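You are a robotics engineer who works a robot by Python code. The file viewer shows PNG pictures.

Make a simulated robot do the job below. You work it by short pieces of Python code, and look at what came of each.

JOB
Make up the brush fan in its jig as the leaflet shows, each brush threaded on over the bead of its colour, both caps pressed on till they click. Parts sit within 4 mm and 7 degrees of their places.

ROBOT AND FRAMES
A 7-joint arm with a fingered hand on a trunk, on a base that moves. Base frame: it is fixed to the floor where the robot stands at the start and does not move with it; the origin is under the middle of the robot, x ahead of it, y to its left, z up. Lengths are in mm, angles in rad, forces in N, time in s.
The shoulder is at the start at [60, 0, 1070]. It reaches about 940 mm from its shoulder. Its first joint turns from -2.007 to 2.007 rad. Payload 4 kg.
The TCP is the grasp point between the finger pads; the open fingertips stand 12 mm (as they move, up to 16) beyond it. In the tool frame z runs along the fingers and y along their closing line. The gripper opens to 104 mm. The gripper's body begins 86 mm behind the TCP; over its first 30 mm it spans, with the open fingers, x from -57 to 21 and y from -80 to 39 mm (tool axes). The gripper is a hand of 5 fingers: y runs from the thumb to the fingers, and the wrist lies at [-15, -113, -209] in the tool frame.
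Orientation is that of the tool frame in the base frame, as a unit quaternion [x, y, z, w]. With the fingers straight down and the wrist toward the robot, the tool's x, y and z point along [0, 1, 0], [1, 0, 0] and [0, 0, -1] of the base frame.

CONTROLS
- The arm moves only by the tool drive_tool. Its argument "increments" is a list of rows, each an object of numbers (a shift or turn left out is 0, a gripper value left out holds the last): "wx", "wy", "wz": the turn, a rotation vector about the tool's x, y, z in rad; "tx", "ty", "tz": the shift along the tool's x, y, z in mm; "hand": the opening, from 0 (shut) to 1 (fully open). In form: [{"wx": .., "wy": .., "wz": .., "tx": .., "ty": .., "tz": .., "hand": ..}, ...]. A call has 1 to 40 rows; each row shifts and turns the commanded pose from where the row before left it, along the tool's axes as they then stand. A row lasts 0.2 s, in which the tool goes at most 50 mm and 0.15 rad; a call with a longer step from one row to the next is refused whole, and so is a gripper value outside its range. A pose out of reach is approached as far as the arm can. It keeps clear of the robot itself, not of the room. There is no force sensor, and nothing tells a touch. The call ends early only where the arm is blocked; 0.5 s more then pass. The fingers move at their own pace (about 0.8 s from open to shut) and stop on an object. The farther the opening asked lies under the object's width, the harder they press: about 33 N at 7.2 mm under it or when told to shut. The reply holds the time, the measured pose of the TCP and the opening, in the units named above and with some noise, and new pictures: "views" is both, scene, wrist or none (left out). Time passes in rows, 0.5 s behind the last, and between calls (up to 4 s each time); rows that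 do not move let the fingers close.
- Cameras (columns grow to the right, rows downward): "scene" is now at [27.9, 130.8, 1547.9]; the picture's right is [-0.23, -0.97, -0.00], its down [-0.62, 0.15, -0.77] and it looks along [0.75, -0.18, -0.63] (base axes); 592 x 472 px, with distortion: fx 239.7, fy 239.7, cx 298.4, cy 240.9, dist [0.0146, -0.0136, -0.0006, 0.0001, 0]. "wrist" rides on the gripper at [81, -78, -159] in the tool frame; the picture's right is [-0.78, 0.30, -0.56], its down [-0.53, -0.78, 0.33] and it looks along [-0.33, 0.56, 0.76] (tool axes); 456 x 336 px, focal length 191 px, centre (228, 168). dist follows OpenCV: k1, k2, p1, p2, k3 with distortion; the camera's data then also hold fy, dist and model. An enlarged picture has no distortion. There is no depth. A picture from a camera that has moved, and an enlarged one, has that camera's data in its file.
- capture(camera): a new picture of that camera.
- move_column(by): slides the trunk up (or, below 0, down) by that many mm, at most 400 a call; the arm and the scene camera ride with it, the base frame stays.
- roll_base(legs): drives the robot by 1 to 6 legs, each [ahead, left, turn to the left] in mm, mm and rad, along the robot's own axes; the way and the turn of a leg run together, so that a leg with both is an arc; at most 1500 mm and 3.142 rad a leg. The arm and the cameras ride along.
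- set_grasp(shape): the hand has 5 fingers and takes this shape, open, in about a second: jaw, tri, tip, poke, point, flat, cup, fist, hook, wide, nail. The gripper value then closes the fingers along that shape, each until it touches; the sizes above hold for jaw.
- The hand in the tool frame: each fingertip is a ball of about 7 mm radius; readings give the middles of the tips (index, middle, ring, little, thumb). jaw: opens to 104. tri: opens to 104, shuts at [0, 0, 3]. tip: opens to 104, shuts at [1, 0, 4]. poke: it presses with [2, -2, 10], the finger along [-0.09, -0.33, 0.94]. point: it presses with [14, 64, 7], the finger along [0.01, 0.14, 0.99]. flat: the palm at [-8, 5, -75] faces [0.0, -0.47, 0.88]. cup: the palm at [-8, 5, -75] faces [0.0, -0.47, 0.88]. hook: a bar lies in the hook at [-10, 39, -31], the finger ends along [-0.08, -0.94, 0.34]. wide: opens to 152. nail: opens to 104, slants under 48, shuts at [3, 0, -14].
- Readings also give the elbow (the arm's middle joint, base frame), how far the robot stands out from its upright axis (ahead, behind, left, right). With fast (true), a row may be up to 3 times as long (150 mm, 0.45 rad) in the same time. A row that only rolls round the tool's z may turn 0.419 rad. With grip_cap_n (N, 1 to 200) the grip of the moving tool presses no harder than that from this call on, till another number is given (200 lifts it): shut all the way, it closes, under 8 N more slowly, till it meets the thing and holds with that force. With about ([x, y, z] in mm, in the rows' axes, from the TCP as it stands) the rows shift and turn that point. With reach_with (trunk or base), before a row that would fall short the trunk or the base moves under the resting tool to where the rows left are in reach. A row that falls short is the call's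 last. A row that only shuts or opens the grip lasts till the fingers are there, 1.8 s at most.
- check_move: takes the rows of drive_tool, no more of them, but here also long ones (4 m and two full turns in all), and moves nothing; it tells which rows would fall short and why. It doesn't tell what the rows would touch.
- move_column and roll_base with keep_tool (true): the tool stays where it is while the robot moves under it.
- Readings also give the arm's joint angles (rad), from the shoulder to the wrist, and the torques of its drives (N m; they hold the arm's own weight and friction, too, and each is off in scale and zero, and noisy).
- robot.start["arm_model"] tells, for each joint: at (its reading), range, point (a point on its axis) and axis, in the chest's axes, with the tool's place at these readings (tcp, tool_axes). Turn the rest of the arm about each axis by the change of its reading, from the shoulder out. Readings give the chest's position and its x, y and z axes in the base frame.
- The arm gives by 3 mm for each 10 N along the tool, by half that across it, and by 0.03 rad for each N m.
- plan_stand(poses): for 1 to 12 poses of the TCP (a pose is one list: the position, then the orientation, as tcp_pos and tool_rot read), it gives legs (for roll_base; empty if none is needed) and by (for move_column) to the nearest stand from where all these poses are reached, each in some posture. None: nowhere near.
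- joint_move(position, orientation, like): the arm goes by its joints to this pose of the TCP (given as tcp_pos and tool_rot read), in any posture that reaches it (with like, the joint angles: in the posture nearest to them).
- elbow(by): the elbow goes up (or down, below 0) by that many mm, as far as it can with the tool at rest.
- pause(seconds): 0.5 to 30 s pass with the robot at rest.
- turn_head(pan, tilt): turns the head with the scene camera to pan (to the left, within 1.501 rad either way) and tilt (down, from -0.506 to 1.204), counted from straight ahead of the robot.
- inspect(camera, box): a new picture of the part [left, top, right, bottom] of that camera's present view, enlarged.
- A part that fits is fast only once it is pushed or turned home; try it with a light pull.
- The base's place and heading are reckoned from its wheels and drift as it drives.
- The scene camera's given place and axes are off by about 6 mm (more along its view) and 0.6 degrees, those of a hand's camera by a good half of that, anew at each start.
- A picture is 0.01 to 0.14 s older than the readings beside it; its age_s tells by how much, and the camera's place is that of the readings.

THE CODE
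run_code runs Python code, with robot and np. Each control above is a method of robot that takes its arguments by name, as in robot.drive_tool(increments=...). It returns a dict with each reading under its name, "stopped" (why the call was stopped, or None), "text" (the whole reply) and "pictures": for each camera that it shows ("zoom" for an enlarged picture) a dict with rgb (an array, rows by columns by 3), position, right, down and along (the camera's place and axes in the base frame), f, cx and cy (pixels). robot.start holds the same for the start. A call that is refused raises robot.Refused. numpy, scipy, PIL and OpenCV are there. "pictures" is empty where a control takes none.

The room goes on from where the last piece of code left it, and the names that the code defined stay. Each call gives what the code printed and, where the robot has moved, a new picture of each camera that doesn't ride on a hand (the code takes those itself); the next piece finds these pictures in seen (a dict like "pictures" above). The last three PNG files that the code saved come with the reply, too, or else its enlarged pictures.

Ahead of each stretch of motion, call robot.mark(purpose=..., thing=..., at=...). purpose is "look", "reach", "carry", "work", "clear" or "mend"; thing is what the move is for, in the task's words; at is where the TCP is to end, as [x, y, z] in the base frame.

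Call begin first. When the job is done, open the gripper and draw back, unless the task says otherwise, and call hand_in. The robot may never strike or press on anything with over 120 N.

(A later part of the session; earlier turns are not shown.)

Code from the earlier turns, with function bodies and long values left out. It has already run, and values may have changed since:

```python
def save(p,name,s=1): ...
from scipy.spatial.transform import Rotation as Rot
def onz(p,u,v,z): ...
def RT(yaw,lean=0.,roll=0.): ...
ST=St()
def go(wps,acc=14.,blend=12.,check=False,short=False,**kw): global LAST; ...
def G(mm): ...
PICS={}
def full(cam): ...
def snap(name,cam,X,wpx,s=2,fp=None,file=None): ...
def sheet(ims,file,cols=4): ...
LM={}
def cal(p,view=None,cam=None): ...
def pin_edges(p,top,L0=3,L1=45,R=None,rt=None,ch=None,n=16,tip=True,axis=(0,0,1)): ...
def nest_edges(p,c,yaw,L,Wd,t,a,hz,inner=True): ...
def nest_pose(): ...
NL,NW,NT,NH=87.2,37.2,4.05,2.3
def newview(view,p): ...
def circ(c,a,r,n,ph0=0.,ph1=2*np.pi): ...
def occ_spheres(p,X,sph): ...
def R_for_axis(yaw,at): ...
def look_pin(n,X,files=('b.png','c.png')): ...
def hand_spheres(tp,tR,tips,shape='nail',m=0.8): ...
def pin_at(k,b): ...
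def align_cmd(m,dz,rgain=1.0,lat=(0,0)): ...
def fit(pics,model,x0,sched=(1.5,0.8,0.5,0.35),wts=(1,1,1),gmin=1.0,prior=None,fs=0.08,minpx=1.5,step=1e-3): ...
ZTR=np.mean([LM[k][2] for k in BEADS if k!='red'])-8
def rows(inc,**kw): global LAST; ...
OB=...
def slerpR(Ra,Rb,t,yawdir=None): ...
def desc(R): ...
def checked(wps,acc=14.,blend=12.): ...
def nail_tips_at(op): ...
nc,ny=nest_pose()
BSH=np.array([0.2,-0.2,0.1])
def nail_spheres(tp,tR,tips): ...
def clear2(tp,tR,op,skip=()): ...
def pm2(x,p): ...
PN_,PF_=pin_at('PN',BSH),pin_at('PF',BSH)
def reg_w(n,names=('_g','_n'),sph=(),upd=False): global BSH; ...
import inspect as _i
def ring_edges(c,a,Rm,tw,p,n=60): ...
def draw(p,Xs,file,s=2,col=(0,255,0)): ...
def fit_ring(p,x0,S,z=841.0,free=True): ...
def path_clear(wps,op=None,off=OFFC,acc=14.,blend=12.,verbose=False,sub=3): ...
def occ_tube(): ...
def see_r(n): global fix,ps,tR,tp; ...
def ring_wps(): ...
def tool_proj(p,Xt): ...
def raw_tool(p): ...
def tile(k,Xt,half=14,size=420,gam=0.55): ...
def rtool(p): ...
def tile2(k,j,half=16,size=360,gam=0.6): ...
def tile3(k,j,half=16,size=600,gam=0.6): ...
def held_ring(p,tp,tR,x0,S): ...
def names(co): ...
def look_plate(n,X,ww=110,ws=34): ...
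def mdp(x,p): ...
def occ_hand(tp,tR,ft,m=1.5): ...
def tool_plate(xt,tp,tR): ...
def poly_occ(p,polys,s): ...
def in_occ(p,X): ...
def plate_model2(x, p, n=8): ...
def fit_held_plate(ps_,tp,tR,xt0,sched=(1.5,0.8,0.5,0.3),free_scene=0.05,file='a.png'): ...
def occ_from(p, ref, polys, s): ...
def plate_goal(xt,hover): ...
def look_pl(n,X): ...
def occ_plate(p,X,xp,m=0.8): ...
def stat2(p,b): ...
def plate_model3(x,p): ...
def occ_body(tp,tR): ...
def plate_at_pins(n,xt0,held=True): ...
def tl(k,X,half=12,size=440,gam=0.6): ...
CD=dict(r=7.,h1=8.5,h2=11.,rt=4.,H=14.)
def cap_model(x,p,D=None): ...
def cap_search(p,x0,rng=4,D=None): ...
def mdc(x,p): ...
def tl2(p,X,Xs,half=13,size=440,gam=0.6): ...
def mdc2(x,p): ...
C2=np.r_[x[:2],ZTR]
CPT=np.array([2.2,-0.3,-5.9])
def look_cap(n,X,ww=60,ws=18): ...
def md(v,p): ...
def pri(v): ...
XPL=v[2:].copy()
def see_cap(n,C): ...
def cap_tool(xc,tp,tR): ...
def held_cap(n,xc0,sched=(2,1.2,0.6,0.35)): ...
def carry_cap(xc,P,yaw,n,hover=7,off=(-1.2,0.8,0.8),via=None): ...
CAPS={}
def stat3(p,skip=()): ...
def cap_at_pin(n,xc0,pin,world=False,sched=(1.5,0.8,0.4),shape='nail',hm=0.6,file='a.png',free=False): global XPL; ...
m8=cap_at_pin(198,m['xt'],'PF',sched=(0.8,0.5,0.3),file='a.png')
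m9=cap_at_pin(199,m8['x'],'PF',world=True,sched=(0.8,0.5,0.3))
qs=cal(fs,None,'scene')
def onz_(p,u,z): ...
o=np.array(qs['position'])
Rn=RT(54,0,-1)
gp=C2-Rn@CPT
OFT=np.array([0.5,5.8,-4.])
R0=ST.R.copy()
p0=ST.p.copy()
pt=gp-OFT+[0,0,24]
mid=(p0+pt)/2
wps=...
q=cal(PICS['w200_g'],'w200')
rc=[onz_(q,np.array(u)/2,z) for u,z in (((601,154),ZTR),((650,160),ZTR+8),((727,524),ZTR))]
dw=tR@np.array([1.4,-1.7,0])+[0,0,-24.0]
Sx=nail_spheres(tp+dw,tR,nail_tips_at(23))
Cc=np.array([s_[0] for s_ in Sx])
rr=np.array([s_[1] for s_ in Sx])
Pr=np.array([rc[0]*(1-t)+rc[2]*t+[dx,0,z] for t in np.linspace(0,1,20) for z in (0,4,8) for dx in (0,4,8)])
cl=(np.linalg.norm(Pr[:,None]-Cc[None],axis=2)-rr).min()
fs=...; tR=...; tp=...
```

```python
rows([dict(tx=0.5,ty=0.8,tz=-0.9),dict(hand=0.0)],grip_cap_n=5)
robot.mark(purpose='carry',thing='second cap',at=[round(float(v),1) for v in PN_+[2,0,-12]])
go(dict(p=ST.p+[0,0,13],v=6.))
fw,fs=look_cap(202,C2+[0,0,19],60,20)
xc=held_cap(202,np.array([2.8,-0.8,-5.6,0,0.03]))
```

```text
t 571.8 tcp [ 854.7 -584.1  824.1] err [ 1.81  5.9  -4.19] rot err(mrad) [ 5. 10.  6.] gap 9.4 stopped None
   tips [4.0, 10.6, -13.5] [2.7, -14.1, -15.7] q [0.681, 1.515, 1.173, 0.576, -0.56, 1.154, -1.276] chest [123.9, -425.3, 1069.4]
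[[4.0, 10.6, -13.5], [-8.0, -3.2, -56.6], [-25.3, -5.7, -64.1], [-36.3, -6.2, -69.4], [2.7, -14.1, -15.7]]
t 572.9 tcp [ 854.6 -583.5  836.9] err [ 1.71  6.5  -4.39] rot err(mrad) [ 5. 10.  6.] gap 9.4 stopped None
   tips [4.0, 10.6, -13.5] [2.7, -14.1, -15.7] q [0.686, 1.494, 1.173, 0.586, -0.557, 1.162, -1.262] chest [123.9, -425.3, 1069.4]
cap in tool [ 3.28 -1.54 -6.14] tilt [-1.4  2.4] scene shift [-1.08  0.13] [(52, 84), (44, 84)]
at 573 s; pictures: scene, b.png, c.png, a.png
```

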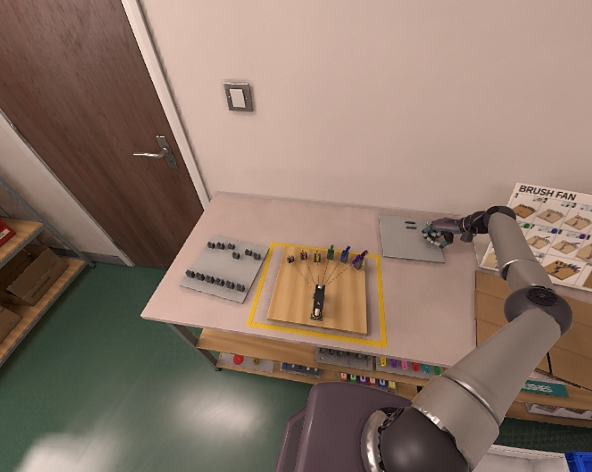

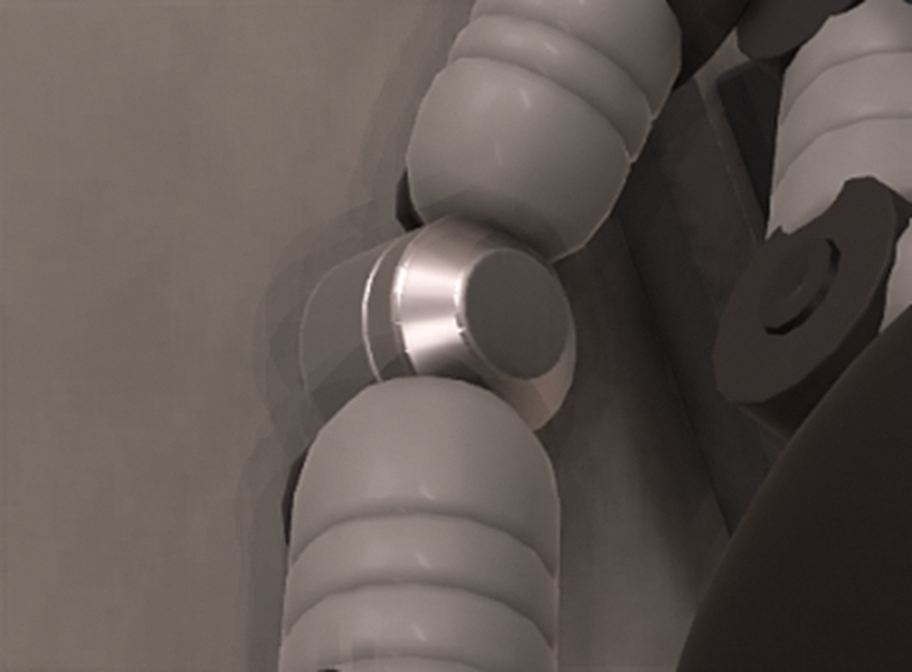

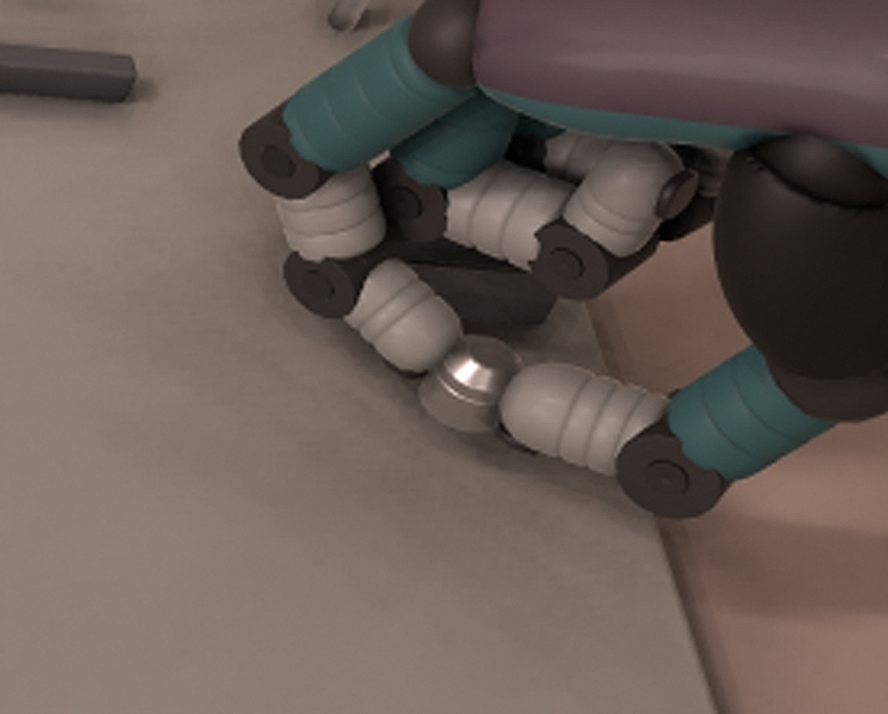

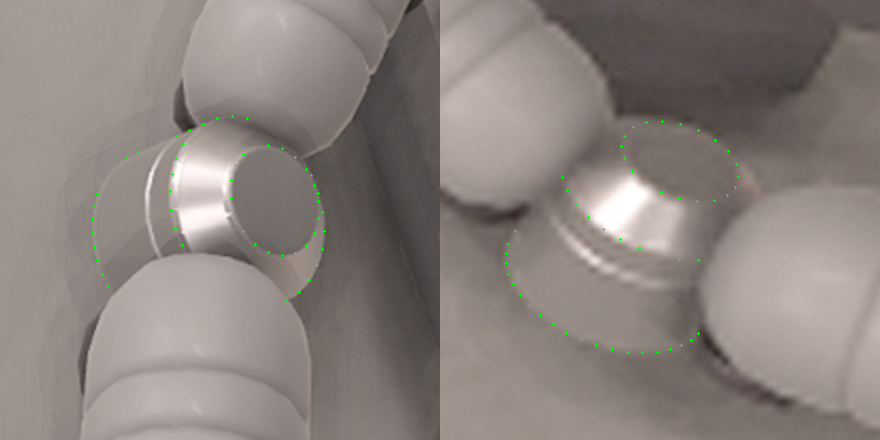

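```python
def scene_jig(name,pins=('PN',)):
    newview(name+'v',PICS[name]); q=cal(PICS[name],name+'v'); q['gmin']=0.5
    nc_,ny=nest_pose()
    def mdn(d,p): X,T=nest_edges(p,nc_,ny,NL,NW,NT,18,NH,inner=False); return X+d[0]*p['right']+d[1]*p['down'],T,1.0*~occ_plate(p,X,XPL,1.5)
    d,inf=fit([q],mdn,[0,0.],sched=(2,1,0.5,0.3)); q['position']=q['position']-d[0]*q['right']-d[1]*q['down']; print(name,'nest',d,inf['per']); out={}
    for k_ in pins:
        P0=pin_at(k_,BSH); x,inf=fit([q],lambda x,p:pin_edges(p,np.r_[x,P0[2]],L0=2.5,L1=5.5,n=6),P0[:2],sched=(0.8,0.5,0.3),gmin=0.5); print(k_,x-P0[:2],inf['per']); out[k_]=x
    return q,out
scene_jig('s192_n',('PN','PF')); q,o_=scene_jig('s200_n')
x,inf=fit([q],lambda x,p:cap_model(np.r_[x,CAPS['PF'][2]],p),CAPS['PF'][:2],sched=(0.8,0.5,0.3),gmin=0.4); print(x-PF_[:2],inf['per'])
ok=carry_cap(xc,PN_+[-0.2,0,0],104,203,off=(-0.6,1.8,0.))
m=cap_at_pin(203,xc+[0,0,-0.4,0,0],'PN',sched=(0.9,0.5,0.3))
```

```text
s192_n nest [ 0.25 -0.02] [(34, 44)]
PN [-0.35 -0.12] [(23, 26)]
PF [-0.18  0.15] [(24, 26)]
s200_n nest [ 0.22 -0.03] [(34, 44)]
PN [-0.53 -0.43] [(25, 26)]
[-0.78 -0.36] [(75, 84)]
(104.0, array([-1.4 , -2.39,  0.06])) [ 462.54 -219.14  921.84]
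18 rows: every row is in reach
t 577.5 tcp [ 462.2 -214.7  921. ] err [-0.34  4.44 -0.84] rot err(mrad) [-1.  5.  7.] gap 9.1 stopped None
   tips [4.0, 10.6, -13.5] [2.7, -14.1, -15.7] q [0.808, 0.983, 1.435, 2.14, -0.499, 0.661, -1.019] chest [124.0, -422.8, 1070.4]
reg [-1.32  1.14  0.93 -1.36  0.25 -5.88 -0.5  -0.54  1.04] [(99, 514), (186, 530), (121, 514), (133, 530)] [(56, 84), (53, 84)] tool-cmd [-0.27  3.85 -0.69]
cap bottom - pin tip [0.14 2.14 6.  ] tilt [ 1.5 -0.2] above plate 14.1 plate [ 483.96 -217.74  912.19] [-173.9   -1.2    0.4] in tool [ 3.29 -1.39 -5.84] [-2.8  2. ]
at 578 s; pictures: scene, b.png, c.png, a.png
```

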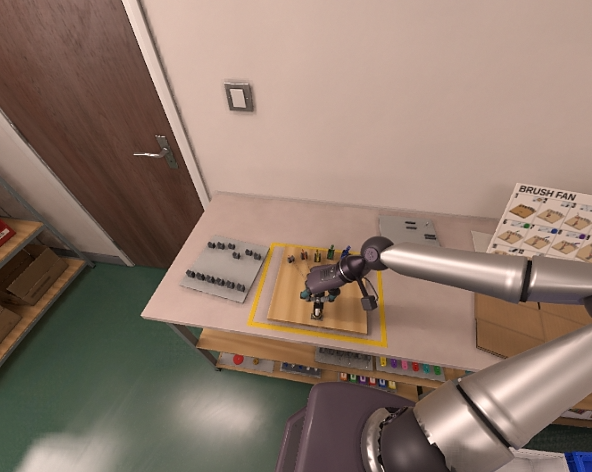

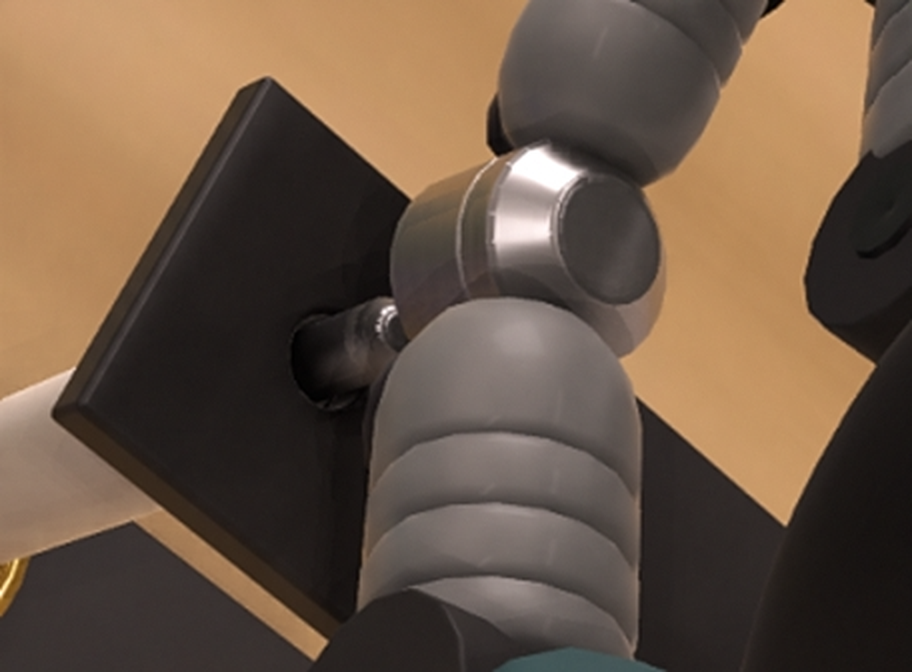

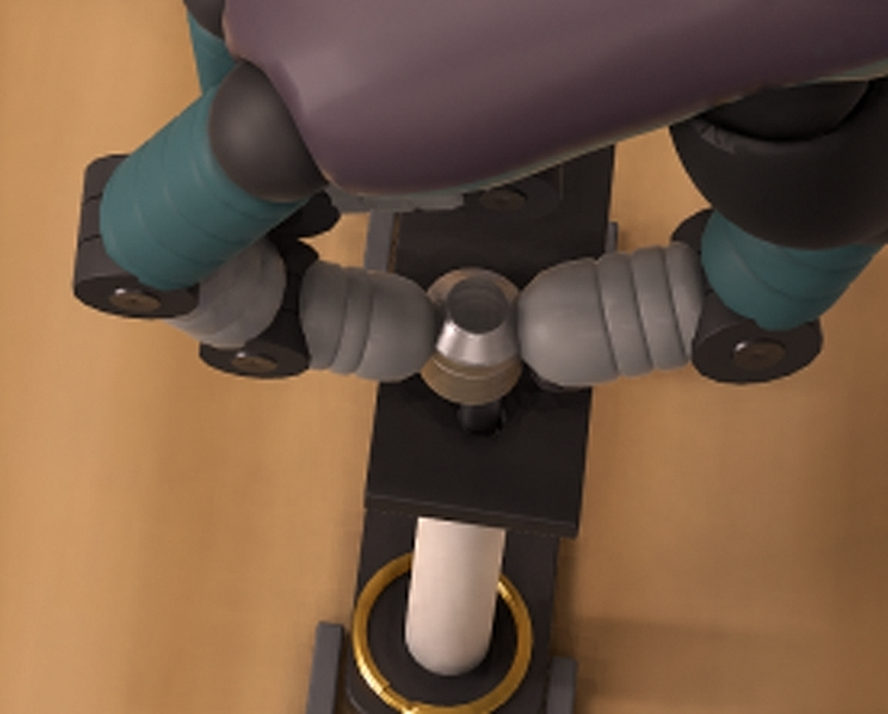

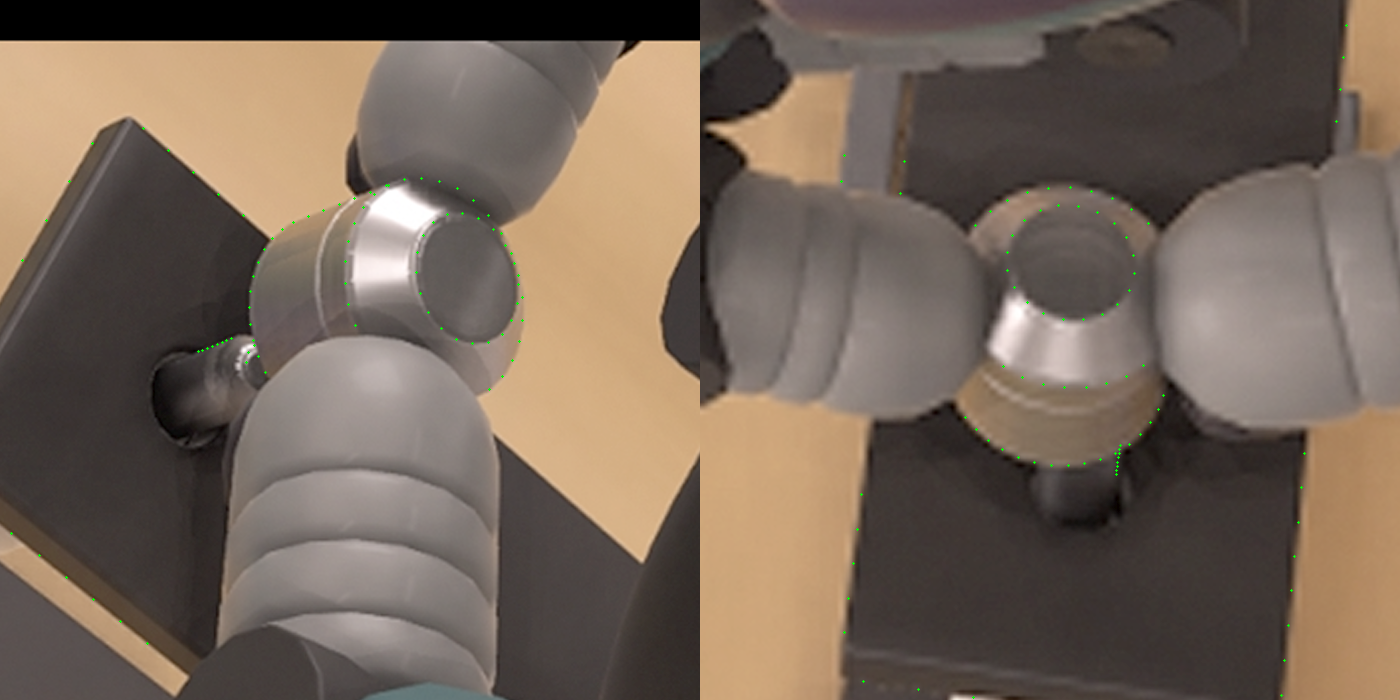

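```python
p1,R1=align_cmd(m,1.4,lat=(-0.2,-0.2)); print(p1-ST.p)
go(dict(p=p1,R=R1,v=2.5))
look_pin(204,PN_+[0,0,4]); m=cap_at_pin(204,m['xt']+[0,0,-0.3,0,0],'PN',sched=(0.8,0.5,0.3))
```

```text
[-0.19 -2.37 -4.53]
t 578.7 tcp [ 462.  -219.6  916.6] err [-0.36  1.91 -0.71] rot err(mrad) [0. 7. 6.] gap 9.1 stopped None
   tips [4.0, 10.6, -13.5] [2.7, -14.1, -15.7] q [0.815, 0.976, 1.422, 2.159, -0.518, 0.634, -1.025] chest [124.0, -422.8, 1070.4]
reg [ 0.53 -0.6  -0.43  2.1   0.53  0.91 -0.33 -0.54  0.6 ] [(95, 514), (164, 530), (119, 514), (114, 530)] [(53, 84), (52, 84)] tool-cmd [-0.2   2.21 -0.93]
cap bottom - pin tip [-0.01 -1.47  0.77] tilt [0.4 0.1] above plate 8.53 plate [ 483.76 -217.73  912.32] [-174.    -1.7    0.1] in tool [ 3.12 -1.12 -5.4 ] [-3.   1.9]
at 579 s; pictures: scene, b.png, c.png, a.png
```

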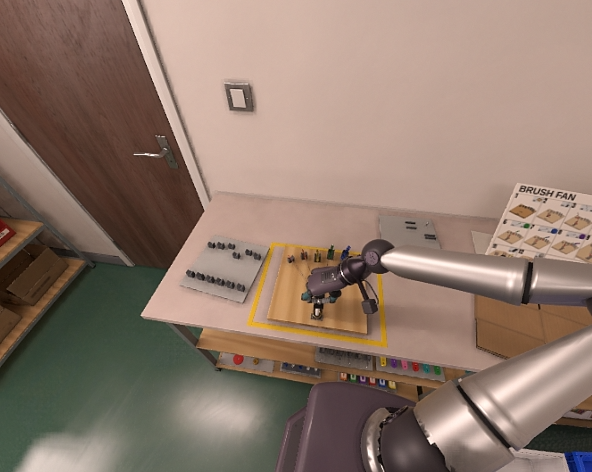

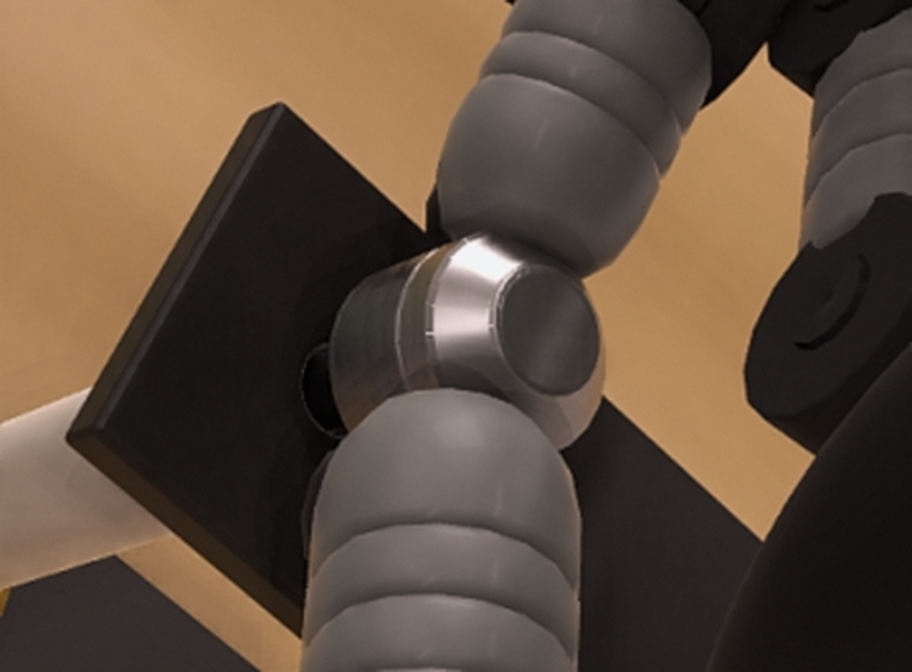

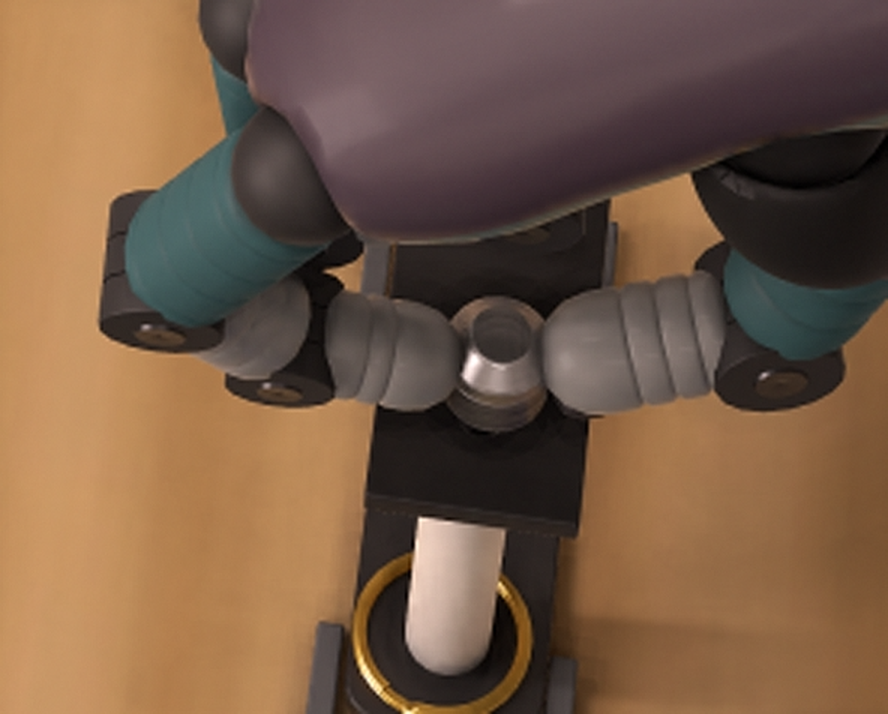

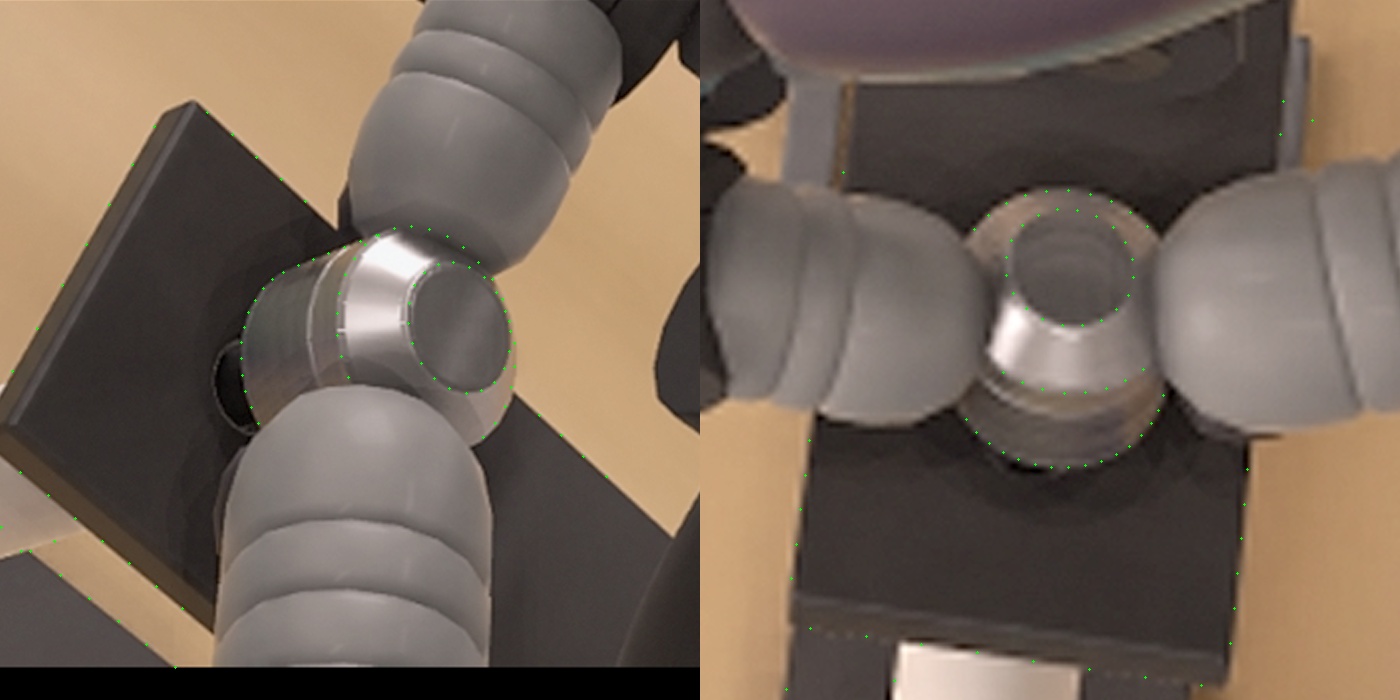

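```python
p0=ST.p.copy()
go([dict(p=p0+[-0.1,1.05,-0.2],v=1.),dict(p=p0+[-0.15,1.1,-3],v=1.4),dict(p=p0+[-0.2,1.1,-7.8],v=2.)],blend=0.2)
look_pin(205,PN_+[0,0,0]); m=cap_at_pin(205,m['xt']+[0,0,-0.7,0,0],'PN',sched=(0.8,0.5,0.3))
```

```text
t 580.5 tcp [ 463.4 -217.8  909.5] err [ 1.24  2.61 -0.01] rot err(mrad) [0. 7. 8.] gap 9.3 stopped None
   tips [4.0, 10.6, -13.5] [2.7, -14.1, -15.7] q [0.799, 0.984, 1.398, 2.161, -0.532, 0.614, -1.028] chest [123.9, -422.8, 1070.5]
reg [ 1.54 -0.89  0.96  3.04  3.1   2.36  0.16 -0.75  1.06] [(97, 514), (172, 530), (115, 514), (102, 530)] [(42, 84), (53, 84)] tool-cmd [ 0.71  2.87 -2.04]
cap bottom - pin tip [ 0.19 -0.55 -6.66] tilt [0.4 0.3] above plate 1.41 plate [ 483.88 -217.88  912.05] [-173.8   -1.6    0.6] in tool [ 3.72 -1.76 -6.95] [-3.3  2.1]
at 580 s; pictures: scene, b.png, c.png, a.png
```

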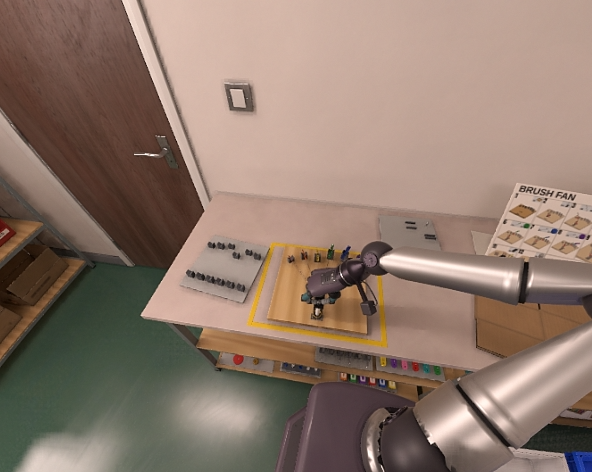

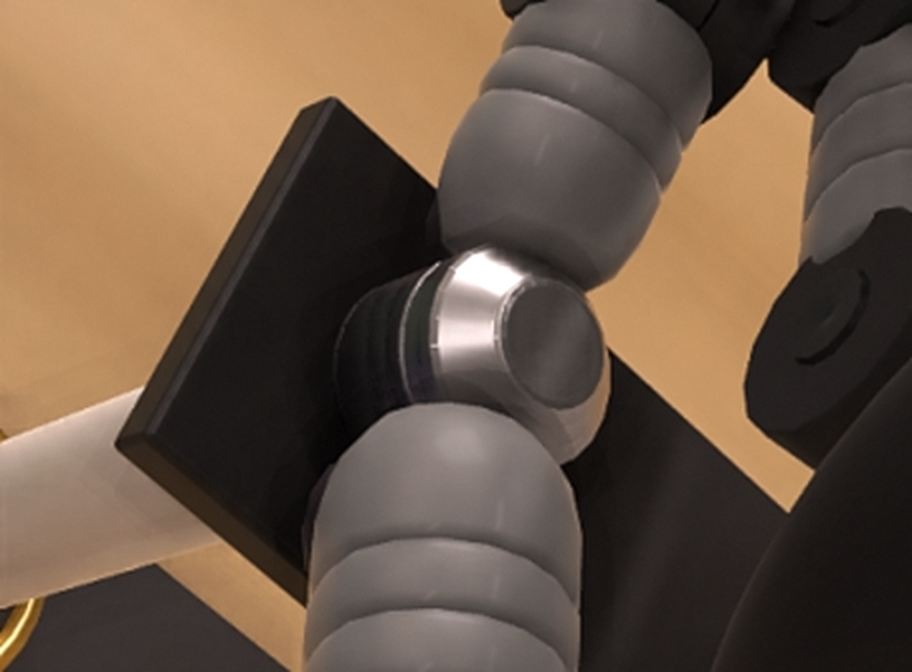

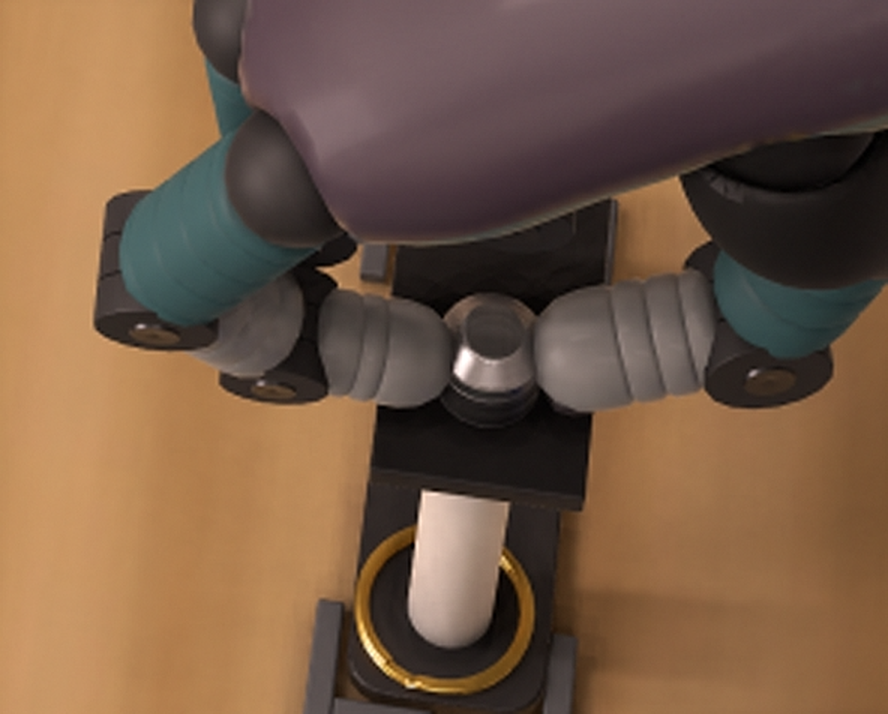

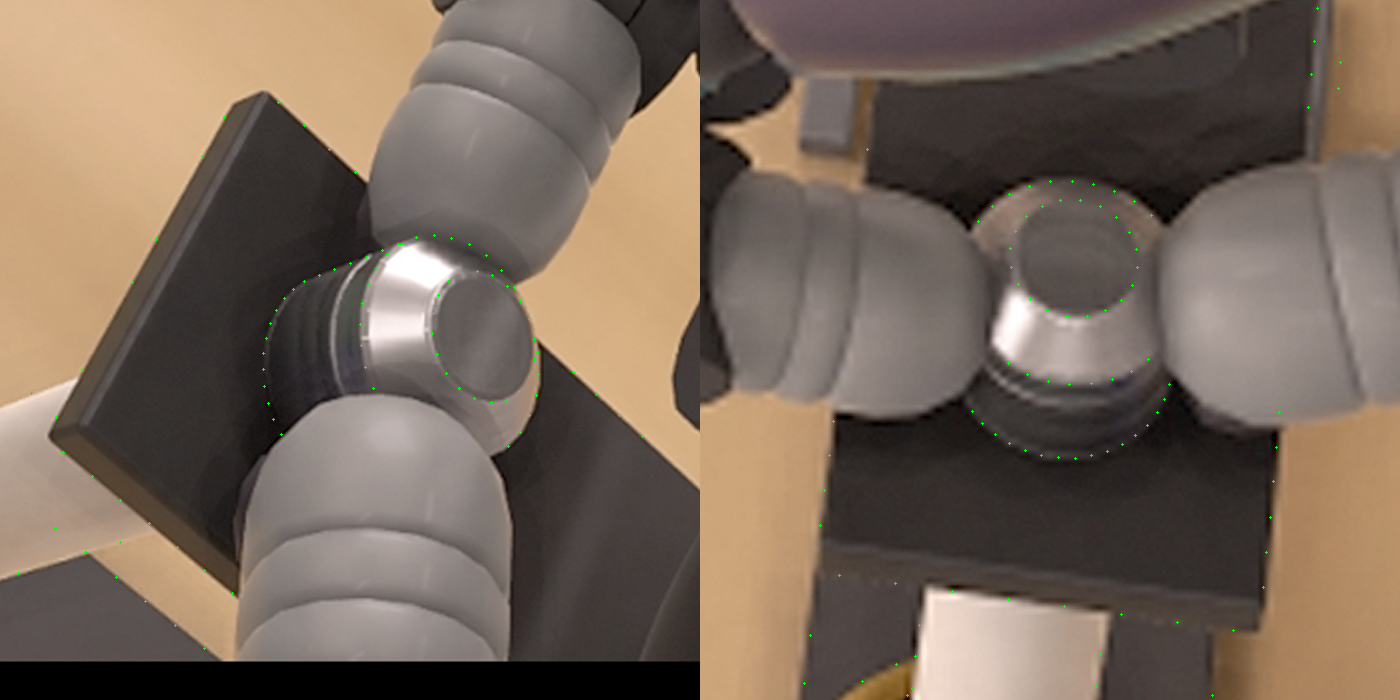

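```python
robot.mark(purpose='clear',thing='second cap',at=[round(float(v),1) for v in ST.p])
rows([dict(hand=G(16)),dict(hand=G(24)),dict()])
look_pin(206,PN_+[0,0,-1]); m6=cap_at_pin(206,m['x'],'PN',world=True,sched=(0.8,0.5,0.3)); CAPS['PN']=m6['x'].copy()
```

```text
t 582.4 tcp [ 463.3 -217.9  909.1] err [ 1.14  2.51 -0.41] rot err(mrad) [0. 7. 8.] gap 24.2 stopped None
   tips [3.1, 19.1, -13.5] [3.2, -20.0, -15.2] q [0.799, 0.984, 1.398, 2.161, -0.532, 0.613, -1.028] chest [124.0, -422.8, 1070.4]
[[3.1, 19.1, -13.5], [-8.5, -4.2, -48.3], [-24.8, -6.9, -55.6], [-37.3, -8.4, -61.7], [3.2, -20.0, -15.2]]
reg [ 1.54 -0.79  0.94  1.91  2.2   1.31  0.15 -0.79  1.14] [(124, 514), (211, 530), (110, 514), (104, 530)] [(74, 84), (84, 84)] tool-cmd [ 0.64  2.64 -2.36]
cap bottom - pin tip [ 0.06 -0.36 -6.61] tilt [ 0.3 -0.1] above plate 1.54 plate [ 483.9  -217.66  911.96] [-173.8   -1.7    0.7] in tool [ 3.65 -1.32 -7.31] [-3.   1.7]
at 582 s; pictures: scene, b.png, c.png, a.png
```

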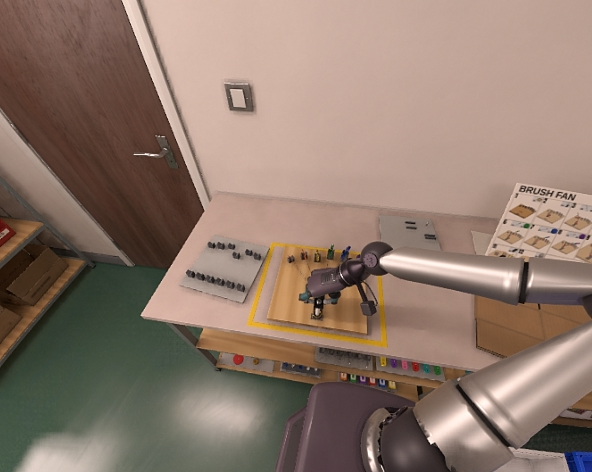

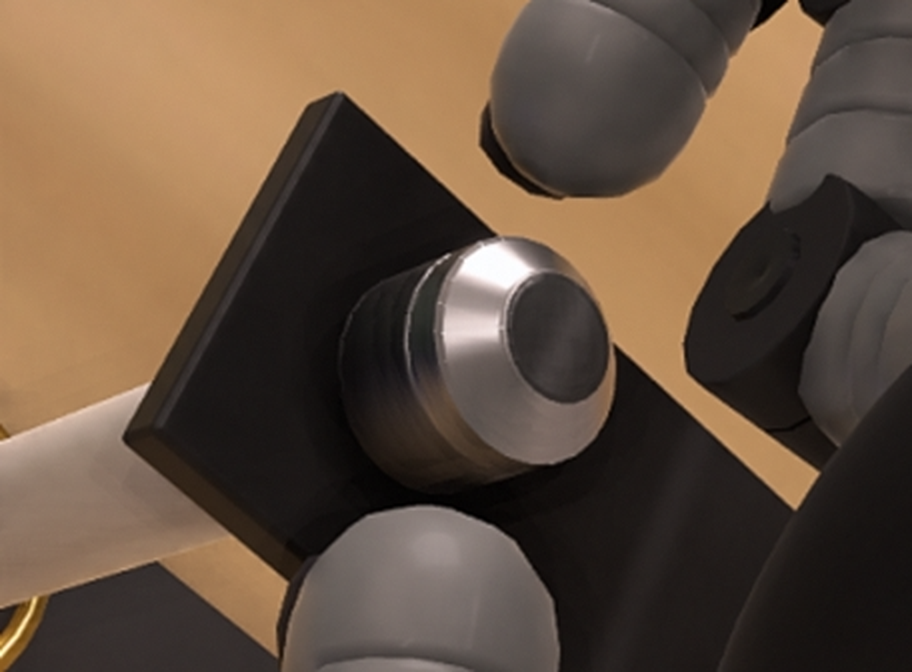

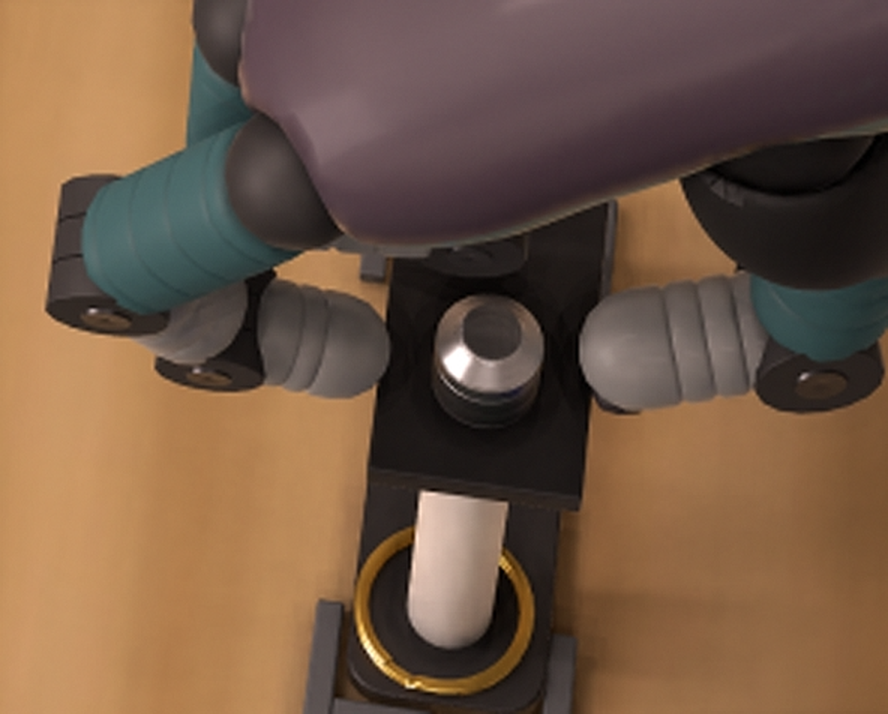

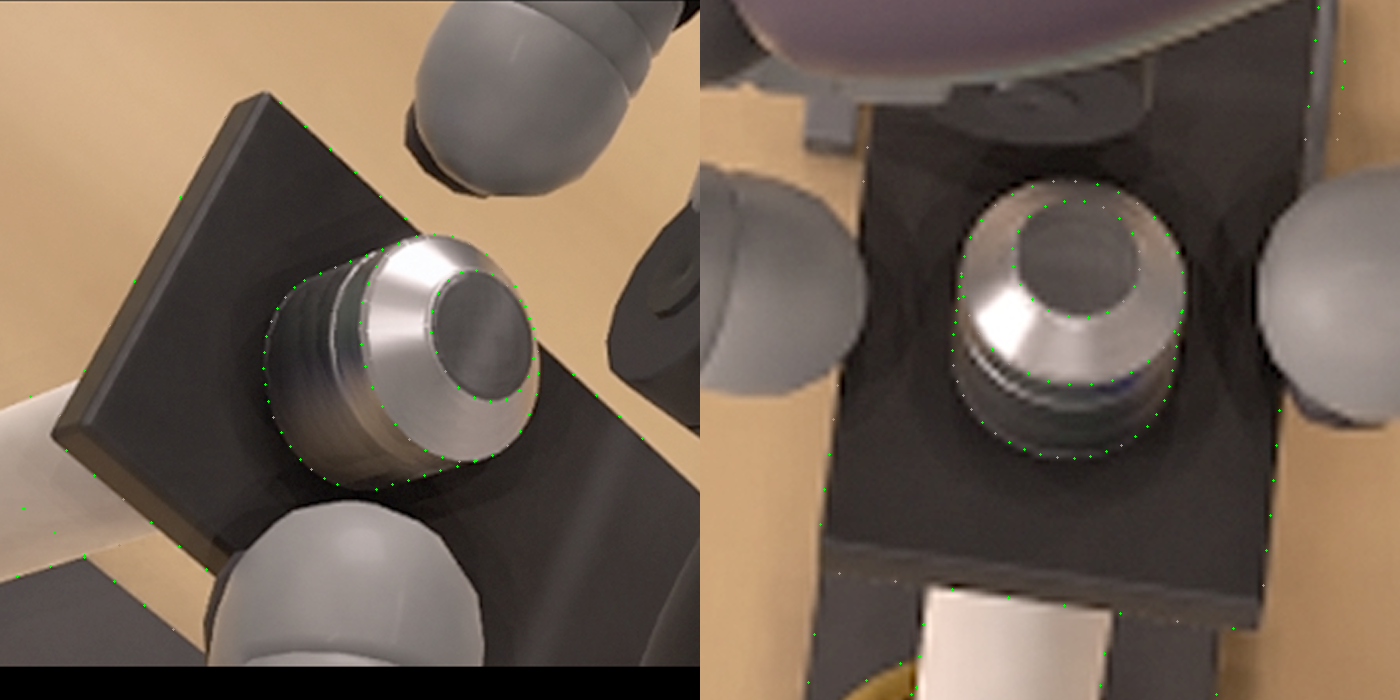

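```python
fd=np.array([-0.09,-0.33,0.94]); fd/=np.linalg.norm(fd)
Rk=R_for_axis(104,-fd); print(desc(Rk),Rk@fd)
BALL=np.array([2,-2,10.])-fd*6.8; topN=CAPS['PN'][:3]+[0,0,CD['H']]; OFJ=np.array([0,2.5,-1.])
pt=topN+[0,0,6.8+15]-Rk@BALL-OFJ; p0=ST.p.copy(); R0=ST.R.copy()
wps=[dict(p=p0+[0,0,22],v=12.),dict(p=pt,R=Rk,v=12.)]
if checked(wps,blend=6):
    robot.mark(purpose='reach',thing='second cap, to press it',at=[round(float(v),1) for v in topN+[0,0,6.8]-Rk@BALL])
    go(wps,blend=6)
    r=robot.set_grasp(shape='poke'); LAST=r; ST.hand=1.0; print(r['text'])
    look_pin(207,topN+[0,0,8]); save(PICS['s207_n'],'a.png',1.5)
```

```text
(104.0, array([  5.79, -19.17,  -1.91])) [-0.  0. -1.]
12 rows: every row is in reach
t 585.3 tcp [ 462.3 -220.1  952.3] err [-0.19  3.25 -0.98] rot err(mrad) [-1.  9.  8.] gap 24.2 stopped None
   tips [3.1, 19.1, -13.5] [3.2, -20.0, -15.2] q [0.932, 1.271, 1.518, 2.058, -0.379, 0.843, -1.157] chest [125.2, -424.0, 1069.4]
clock: 586.9
tcp_pos: [462.1, -220.3, 952.2]
tool_rot: [-0.131, 0.975, 0.162, -0.072]
finger_gap: 0.2
shape: poke
fingertips: [[1.6, 5.5, 4.8], [-8.4, -4.2, -41.4], [-25.3, -6.8, -49.4], [-39.5, -9.1, -55.0], [11.5, 0.5, -37.9]]
joint angles: [0.932, 1.272, 1.518, 2.058, -0.379, 0.843, -1.159]
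joint torques: [-0.02, -9.11, 9.25, -1.74, 0.85, -0.23, 0.05]
elbow: [384.1, -689.5, 1172.4]
trunk travel left (down, up): [-650.0, 340.0]
robot x, y, heading: [121.7, -423.5, 0.011]
stands out: [479.0, 276.0, 276.0, 345.0]
chest position: [125.2, -423.9, 1069.4]
chest axes: [[1.0, 0.0096, -0.0013], [-0.0096, 1.0, 0.0], [0.0013, 0.0, 1.0]]
head pan, tilt: [0.25, 0.848]
at 587 s; pictures: scene, b.png, c.png, a.png
```

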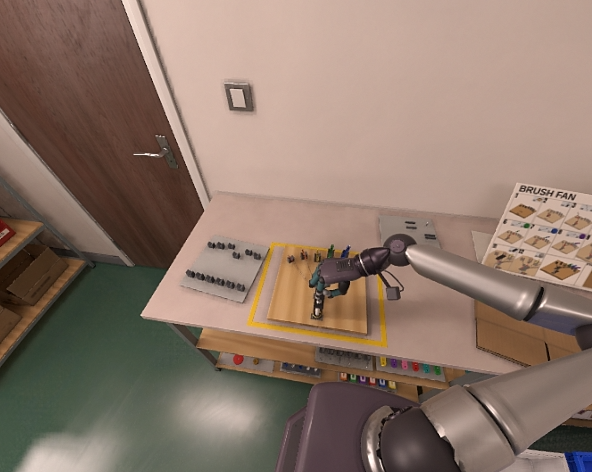

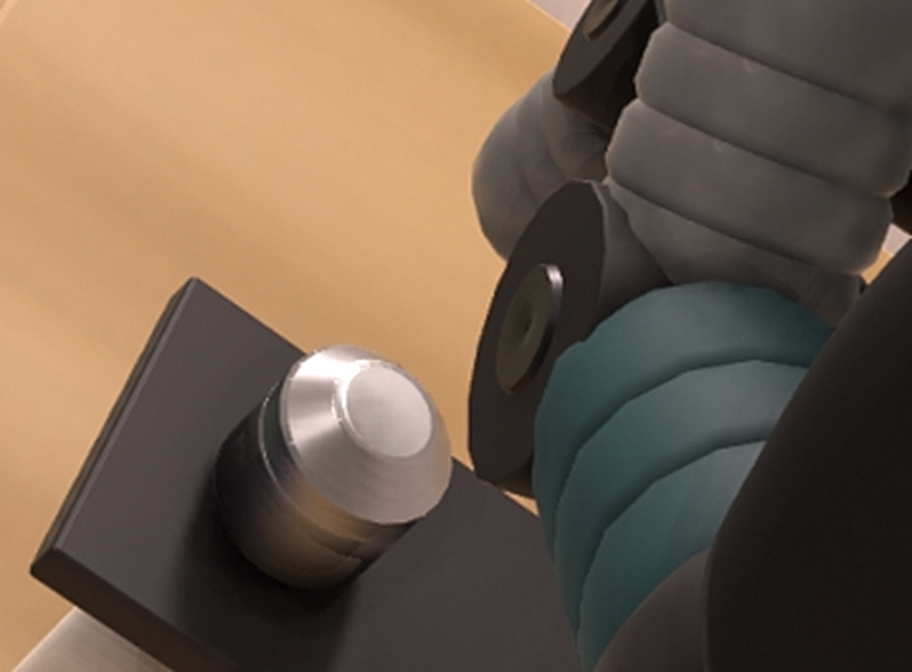

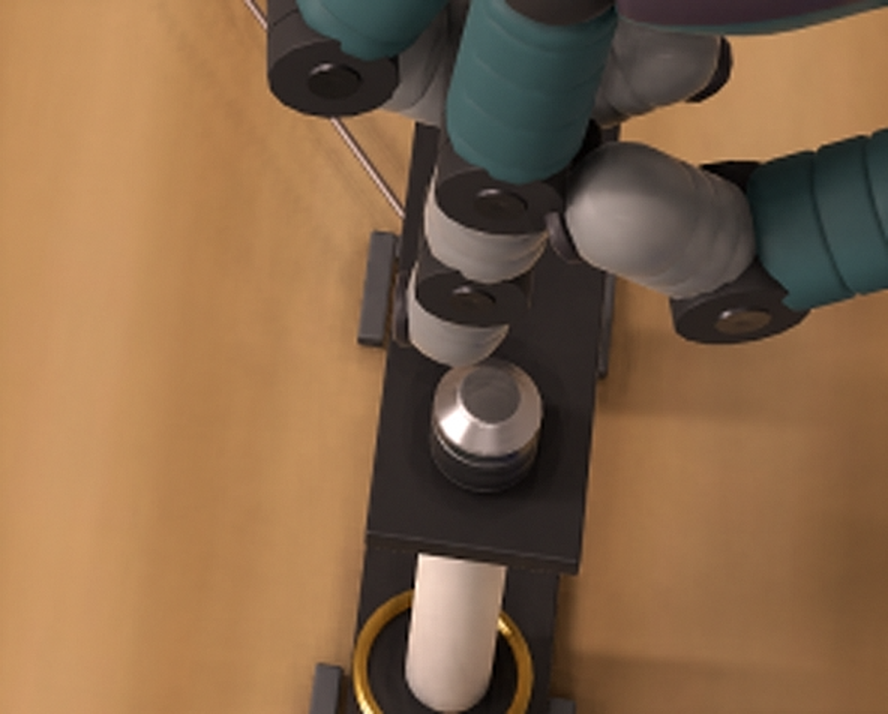

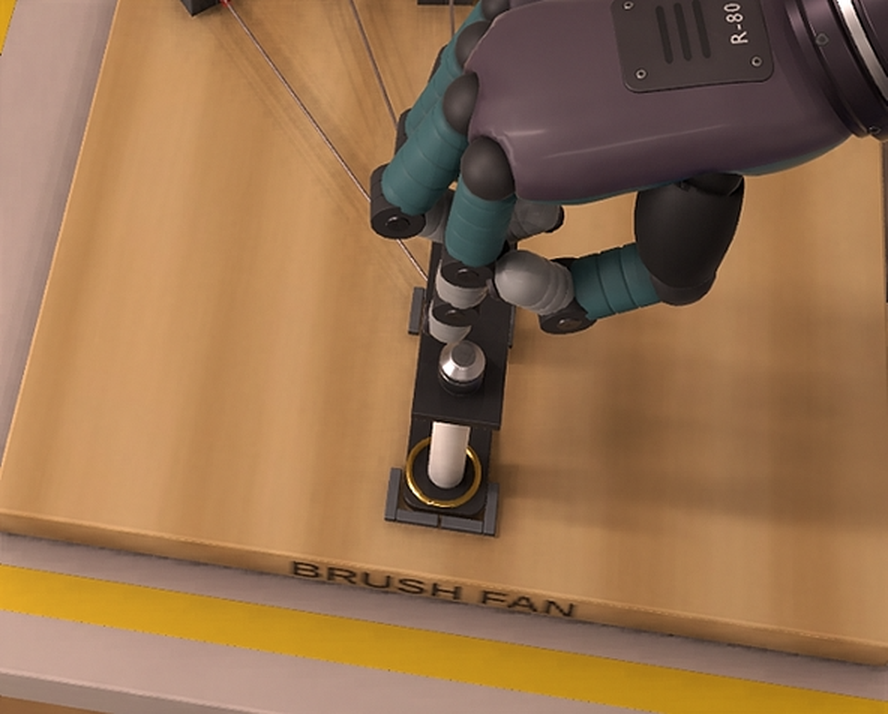

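```python
_hs=hand_spheres
def hand_spheres(tp,tR,tips,shape='nail',m=0.8):
    if shape!='poke': return _hs(tp,tR,tips,shape,m)
    ci,cth=[np.array(t_) for t_ in tips]; S=[]
    def cap(a,b,r,n=6):
        for t in np.linspace(0,1,n): S.append((tp+tR@(np.array(a)*(1-t)+np.array(b)*t),r+m))
    di=ci-fd*17; pi_=ci-fd*40+[0,-2,0]
    cap(ci,di,6.8); cap(di,di,9.5,1); cap(di,pi_,8); cap(pi_,pi_,10.5,1); cap(pi_,[5,25,-78],9)
    ipt=np.array([8,-21,-28.]); cap(cth,ipt,7.9); cap(ipt,ipt,12,1); cap(ipt,[3,-45,-55],10); cap([3,-42,-60],[3,-50,-100],20,4)
    cap([-9,26,-32],[-9,-1,-30],9.5); cap([-26,22,-38],[-26,-3,-38],9.5); cap([-43,18,-42],[-43,-3,-46],9.5); cap([-9,26,-32],[-9,25,-78],9.5)
    return S
def reg_views(n,m):
    d=m['d']; about=LM['PF']; Rw=Rot.from_rotvec(d[3:6]*1e-3).as_matrix(); back=lambda X:(X-about-d[:3])@Rw+about
    w=cal(PICS['w%d_g'%n],'w%d'%n); s_=cal(PICS['s%d_g'%n],'s%d'%n)
    w.update(position=back(w['position']),right=Rw.T@w['right'],down=Rw.T@w['down'],along=Rw.T@w['along']); s_.update(position=s_['position']-d[6:9]); return w,s_
src=_i.getsource(cap_at_pin).replace("return dict(x=x,xt=xt","return dict(d=d,x=x,xt=xt").replace("        if k_ in CAPS","        if k_ in CAPS").replace("stat3(p)","stat4(p,pin)")
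def stat4(p,pin):
    keep=CAPS.pop(pin,None)
    try: return stat3(p,skip=(pin,))
    finally:
        if keep is not None: CAPS[pin]=keep
exec(src)
def ball_fit(n,m):
    ps_=reg_views(n,m); ft=np.array(PICS['w%d_g'%n]['read']['fingertips']); b0=m['tp']+m['tR']@ft[0]; S=hand_spheres(m['tp'],m['tR'],(ft[0],ft[4]),shape='poke',m=0.3)[6:]; ax=m['tR']@fd
    def md(x,p):
        C,T=circ(x,(p['position']-x)/np.linalg.norm(p['position']-x),6.78,48); return C,T,p['bw']
    for p in ps_:
        p['gmin']=0.5; p['bw']=1.; C,_,_=md(b0,p); p['bw']=1.0*(((C-b0)@ax>-0.5)&~occ_spheres(p,C,S))
    x,inf=fit(list(ps_),md,b0,sched=(1.5,0.8,0.4),prior=lambda x:(x-b0)*0.05); top=m['x'][:3]+[0,0,CD['H']]
    print('ball - cap top',x-top,'by readings',b0-top,inf['per']); sheet([tl2(p,top+[0,0,3],md(x,p)[0][p['bw']>0],half=22,size=700,gam=0.7) for p in ps_],'b.png',2); return x-top,b0-top
mN=cap_at_pin(207,CAPS['PN'],'PN',world=True,sched=(0.8,0.5,0.3),shape='poke'); db,db0=ball_fit(207,mN)
```

```text
reg [-0.41  0.01 -1.79 -2.19  6.37 14.01  0.1  -0.7   1.11] [(84, 484), (189, 500), (139, 484), (120, 500)] [(63, 84), (68, 84)] tool-cmd [-0.97  1.62 -1.35]
cap bottom - pin tip [ 0.18 -0.37 -6.4 ] tilt [-0.1 -0.4] above plate 1.49 plate [ 483.79 -217.76  912.  ] [-173.9   -2.1   -0.3] in tool [ -1.72 -10.86  35.94] [ 5.6 20.2]
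ball - cap top [-1.18  5.3  22.27] by readings [-1.48  4.61 21.82] [(13, 48), (21, 48)]
at 587 s; pictures: a.png, b.png
```

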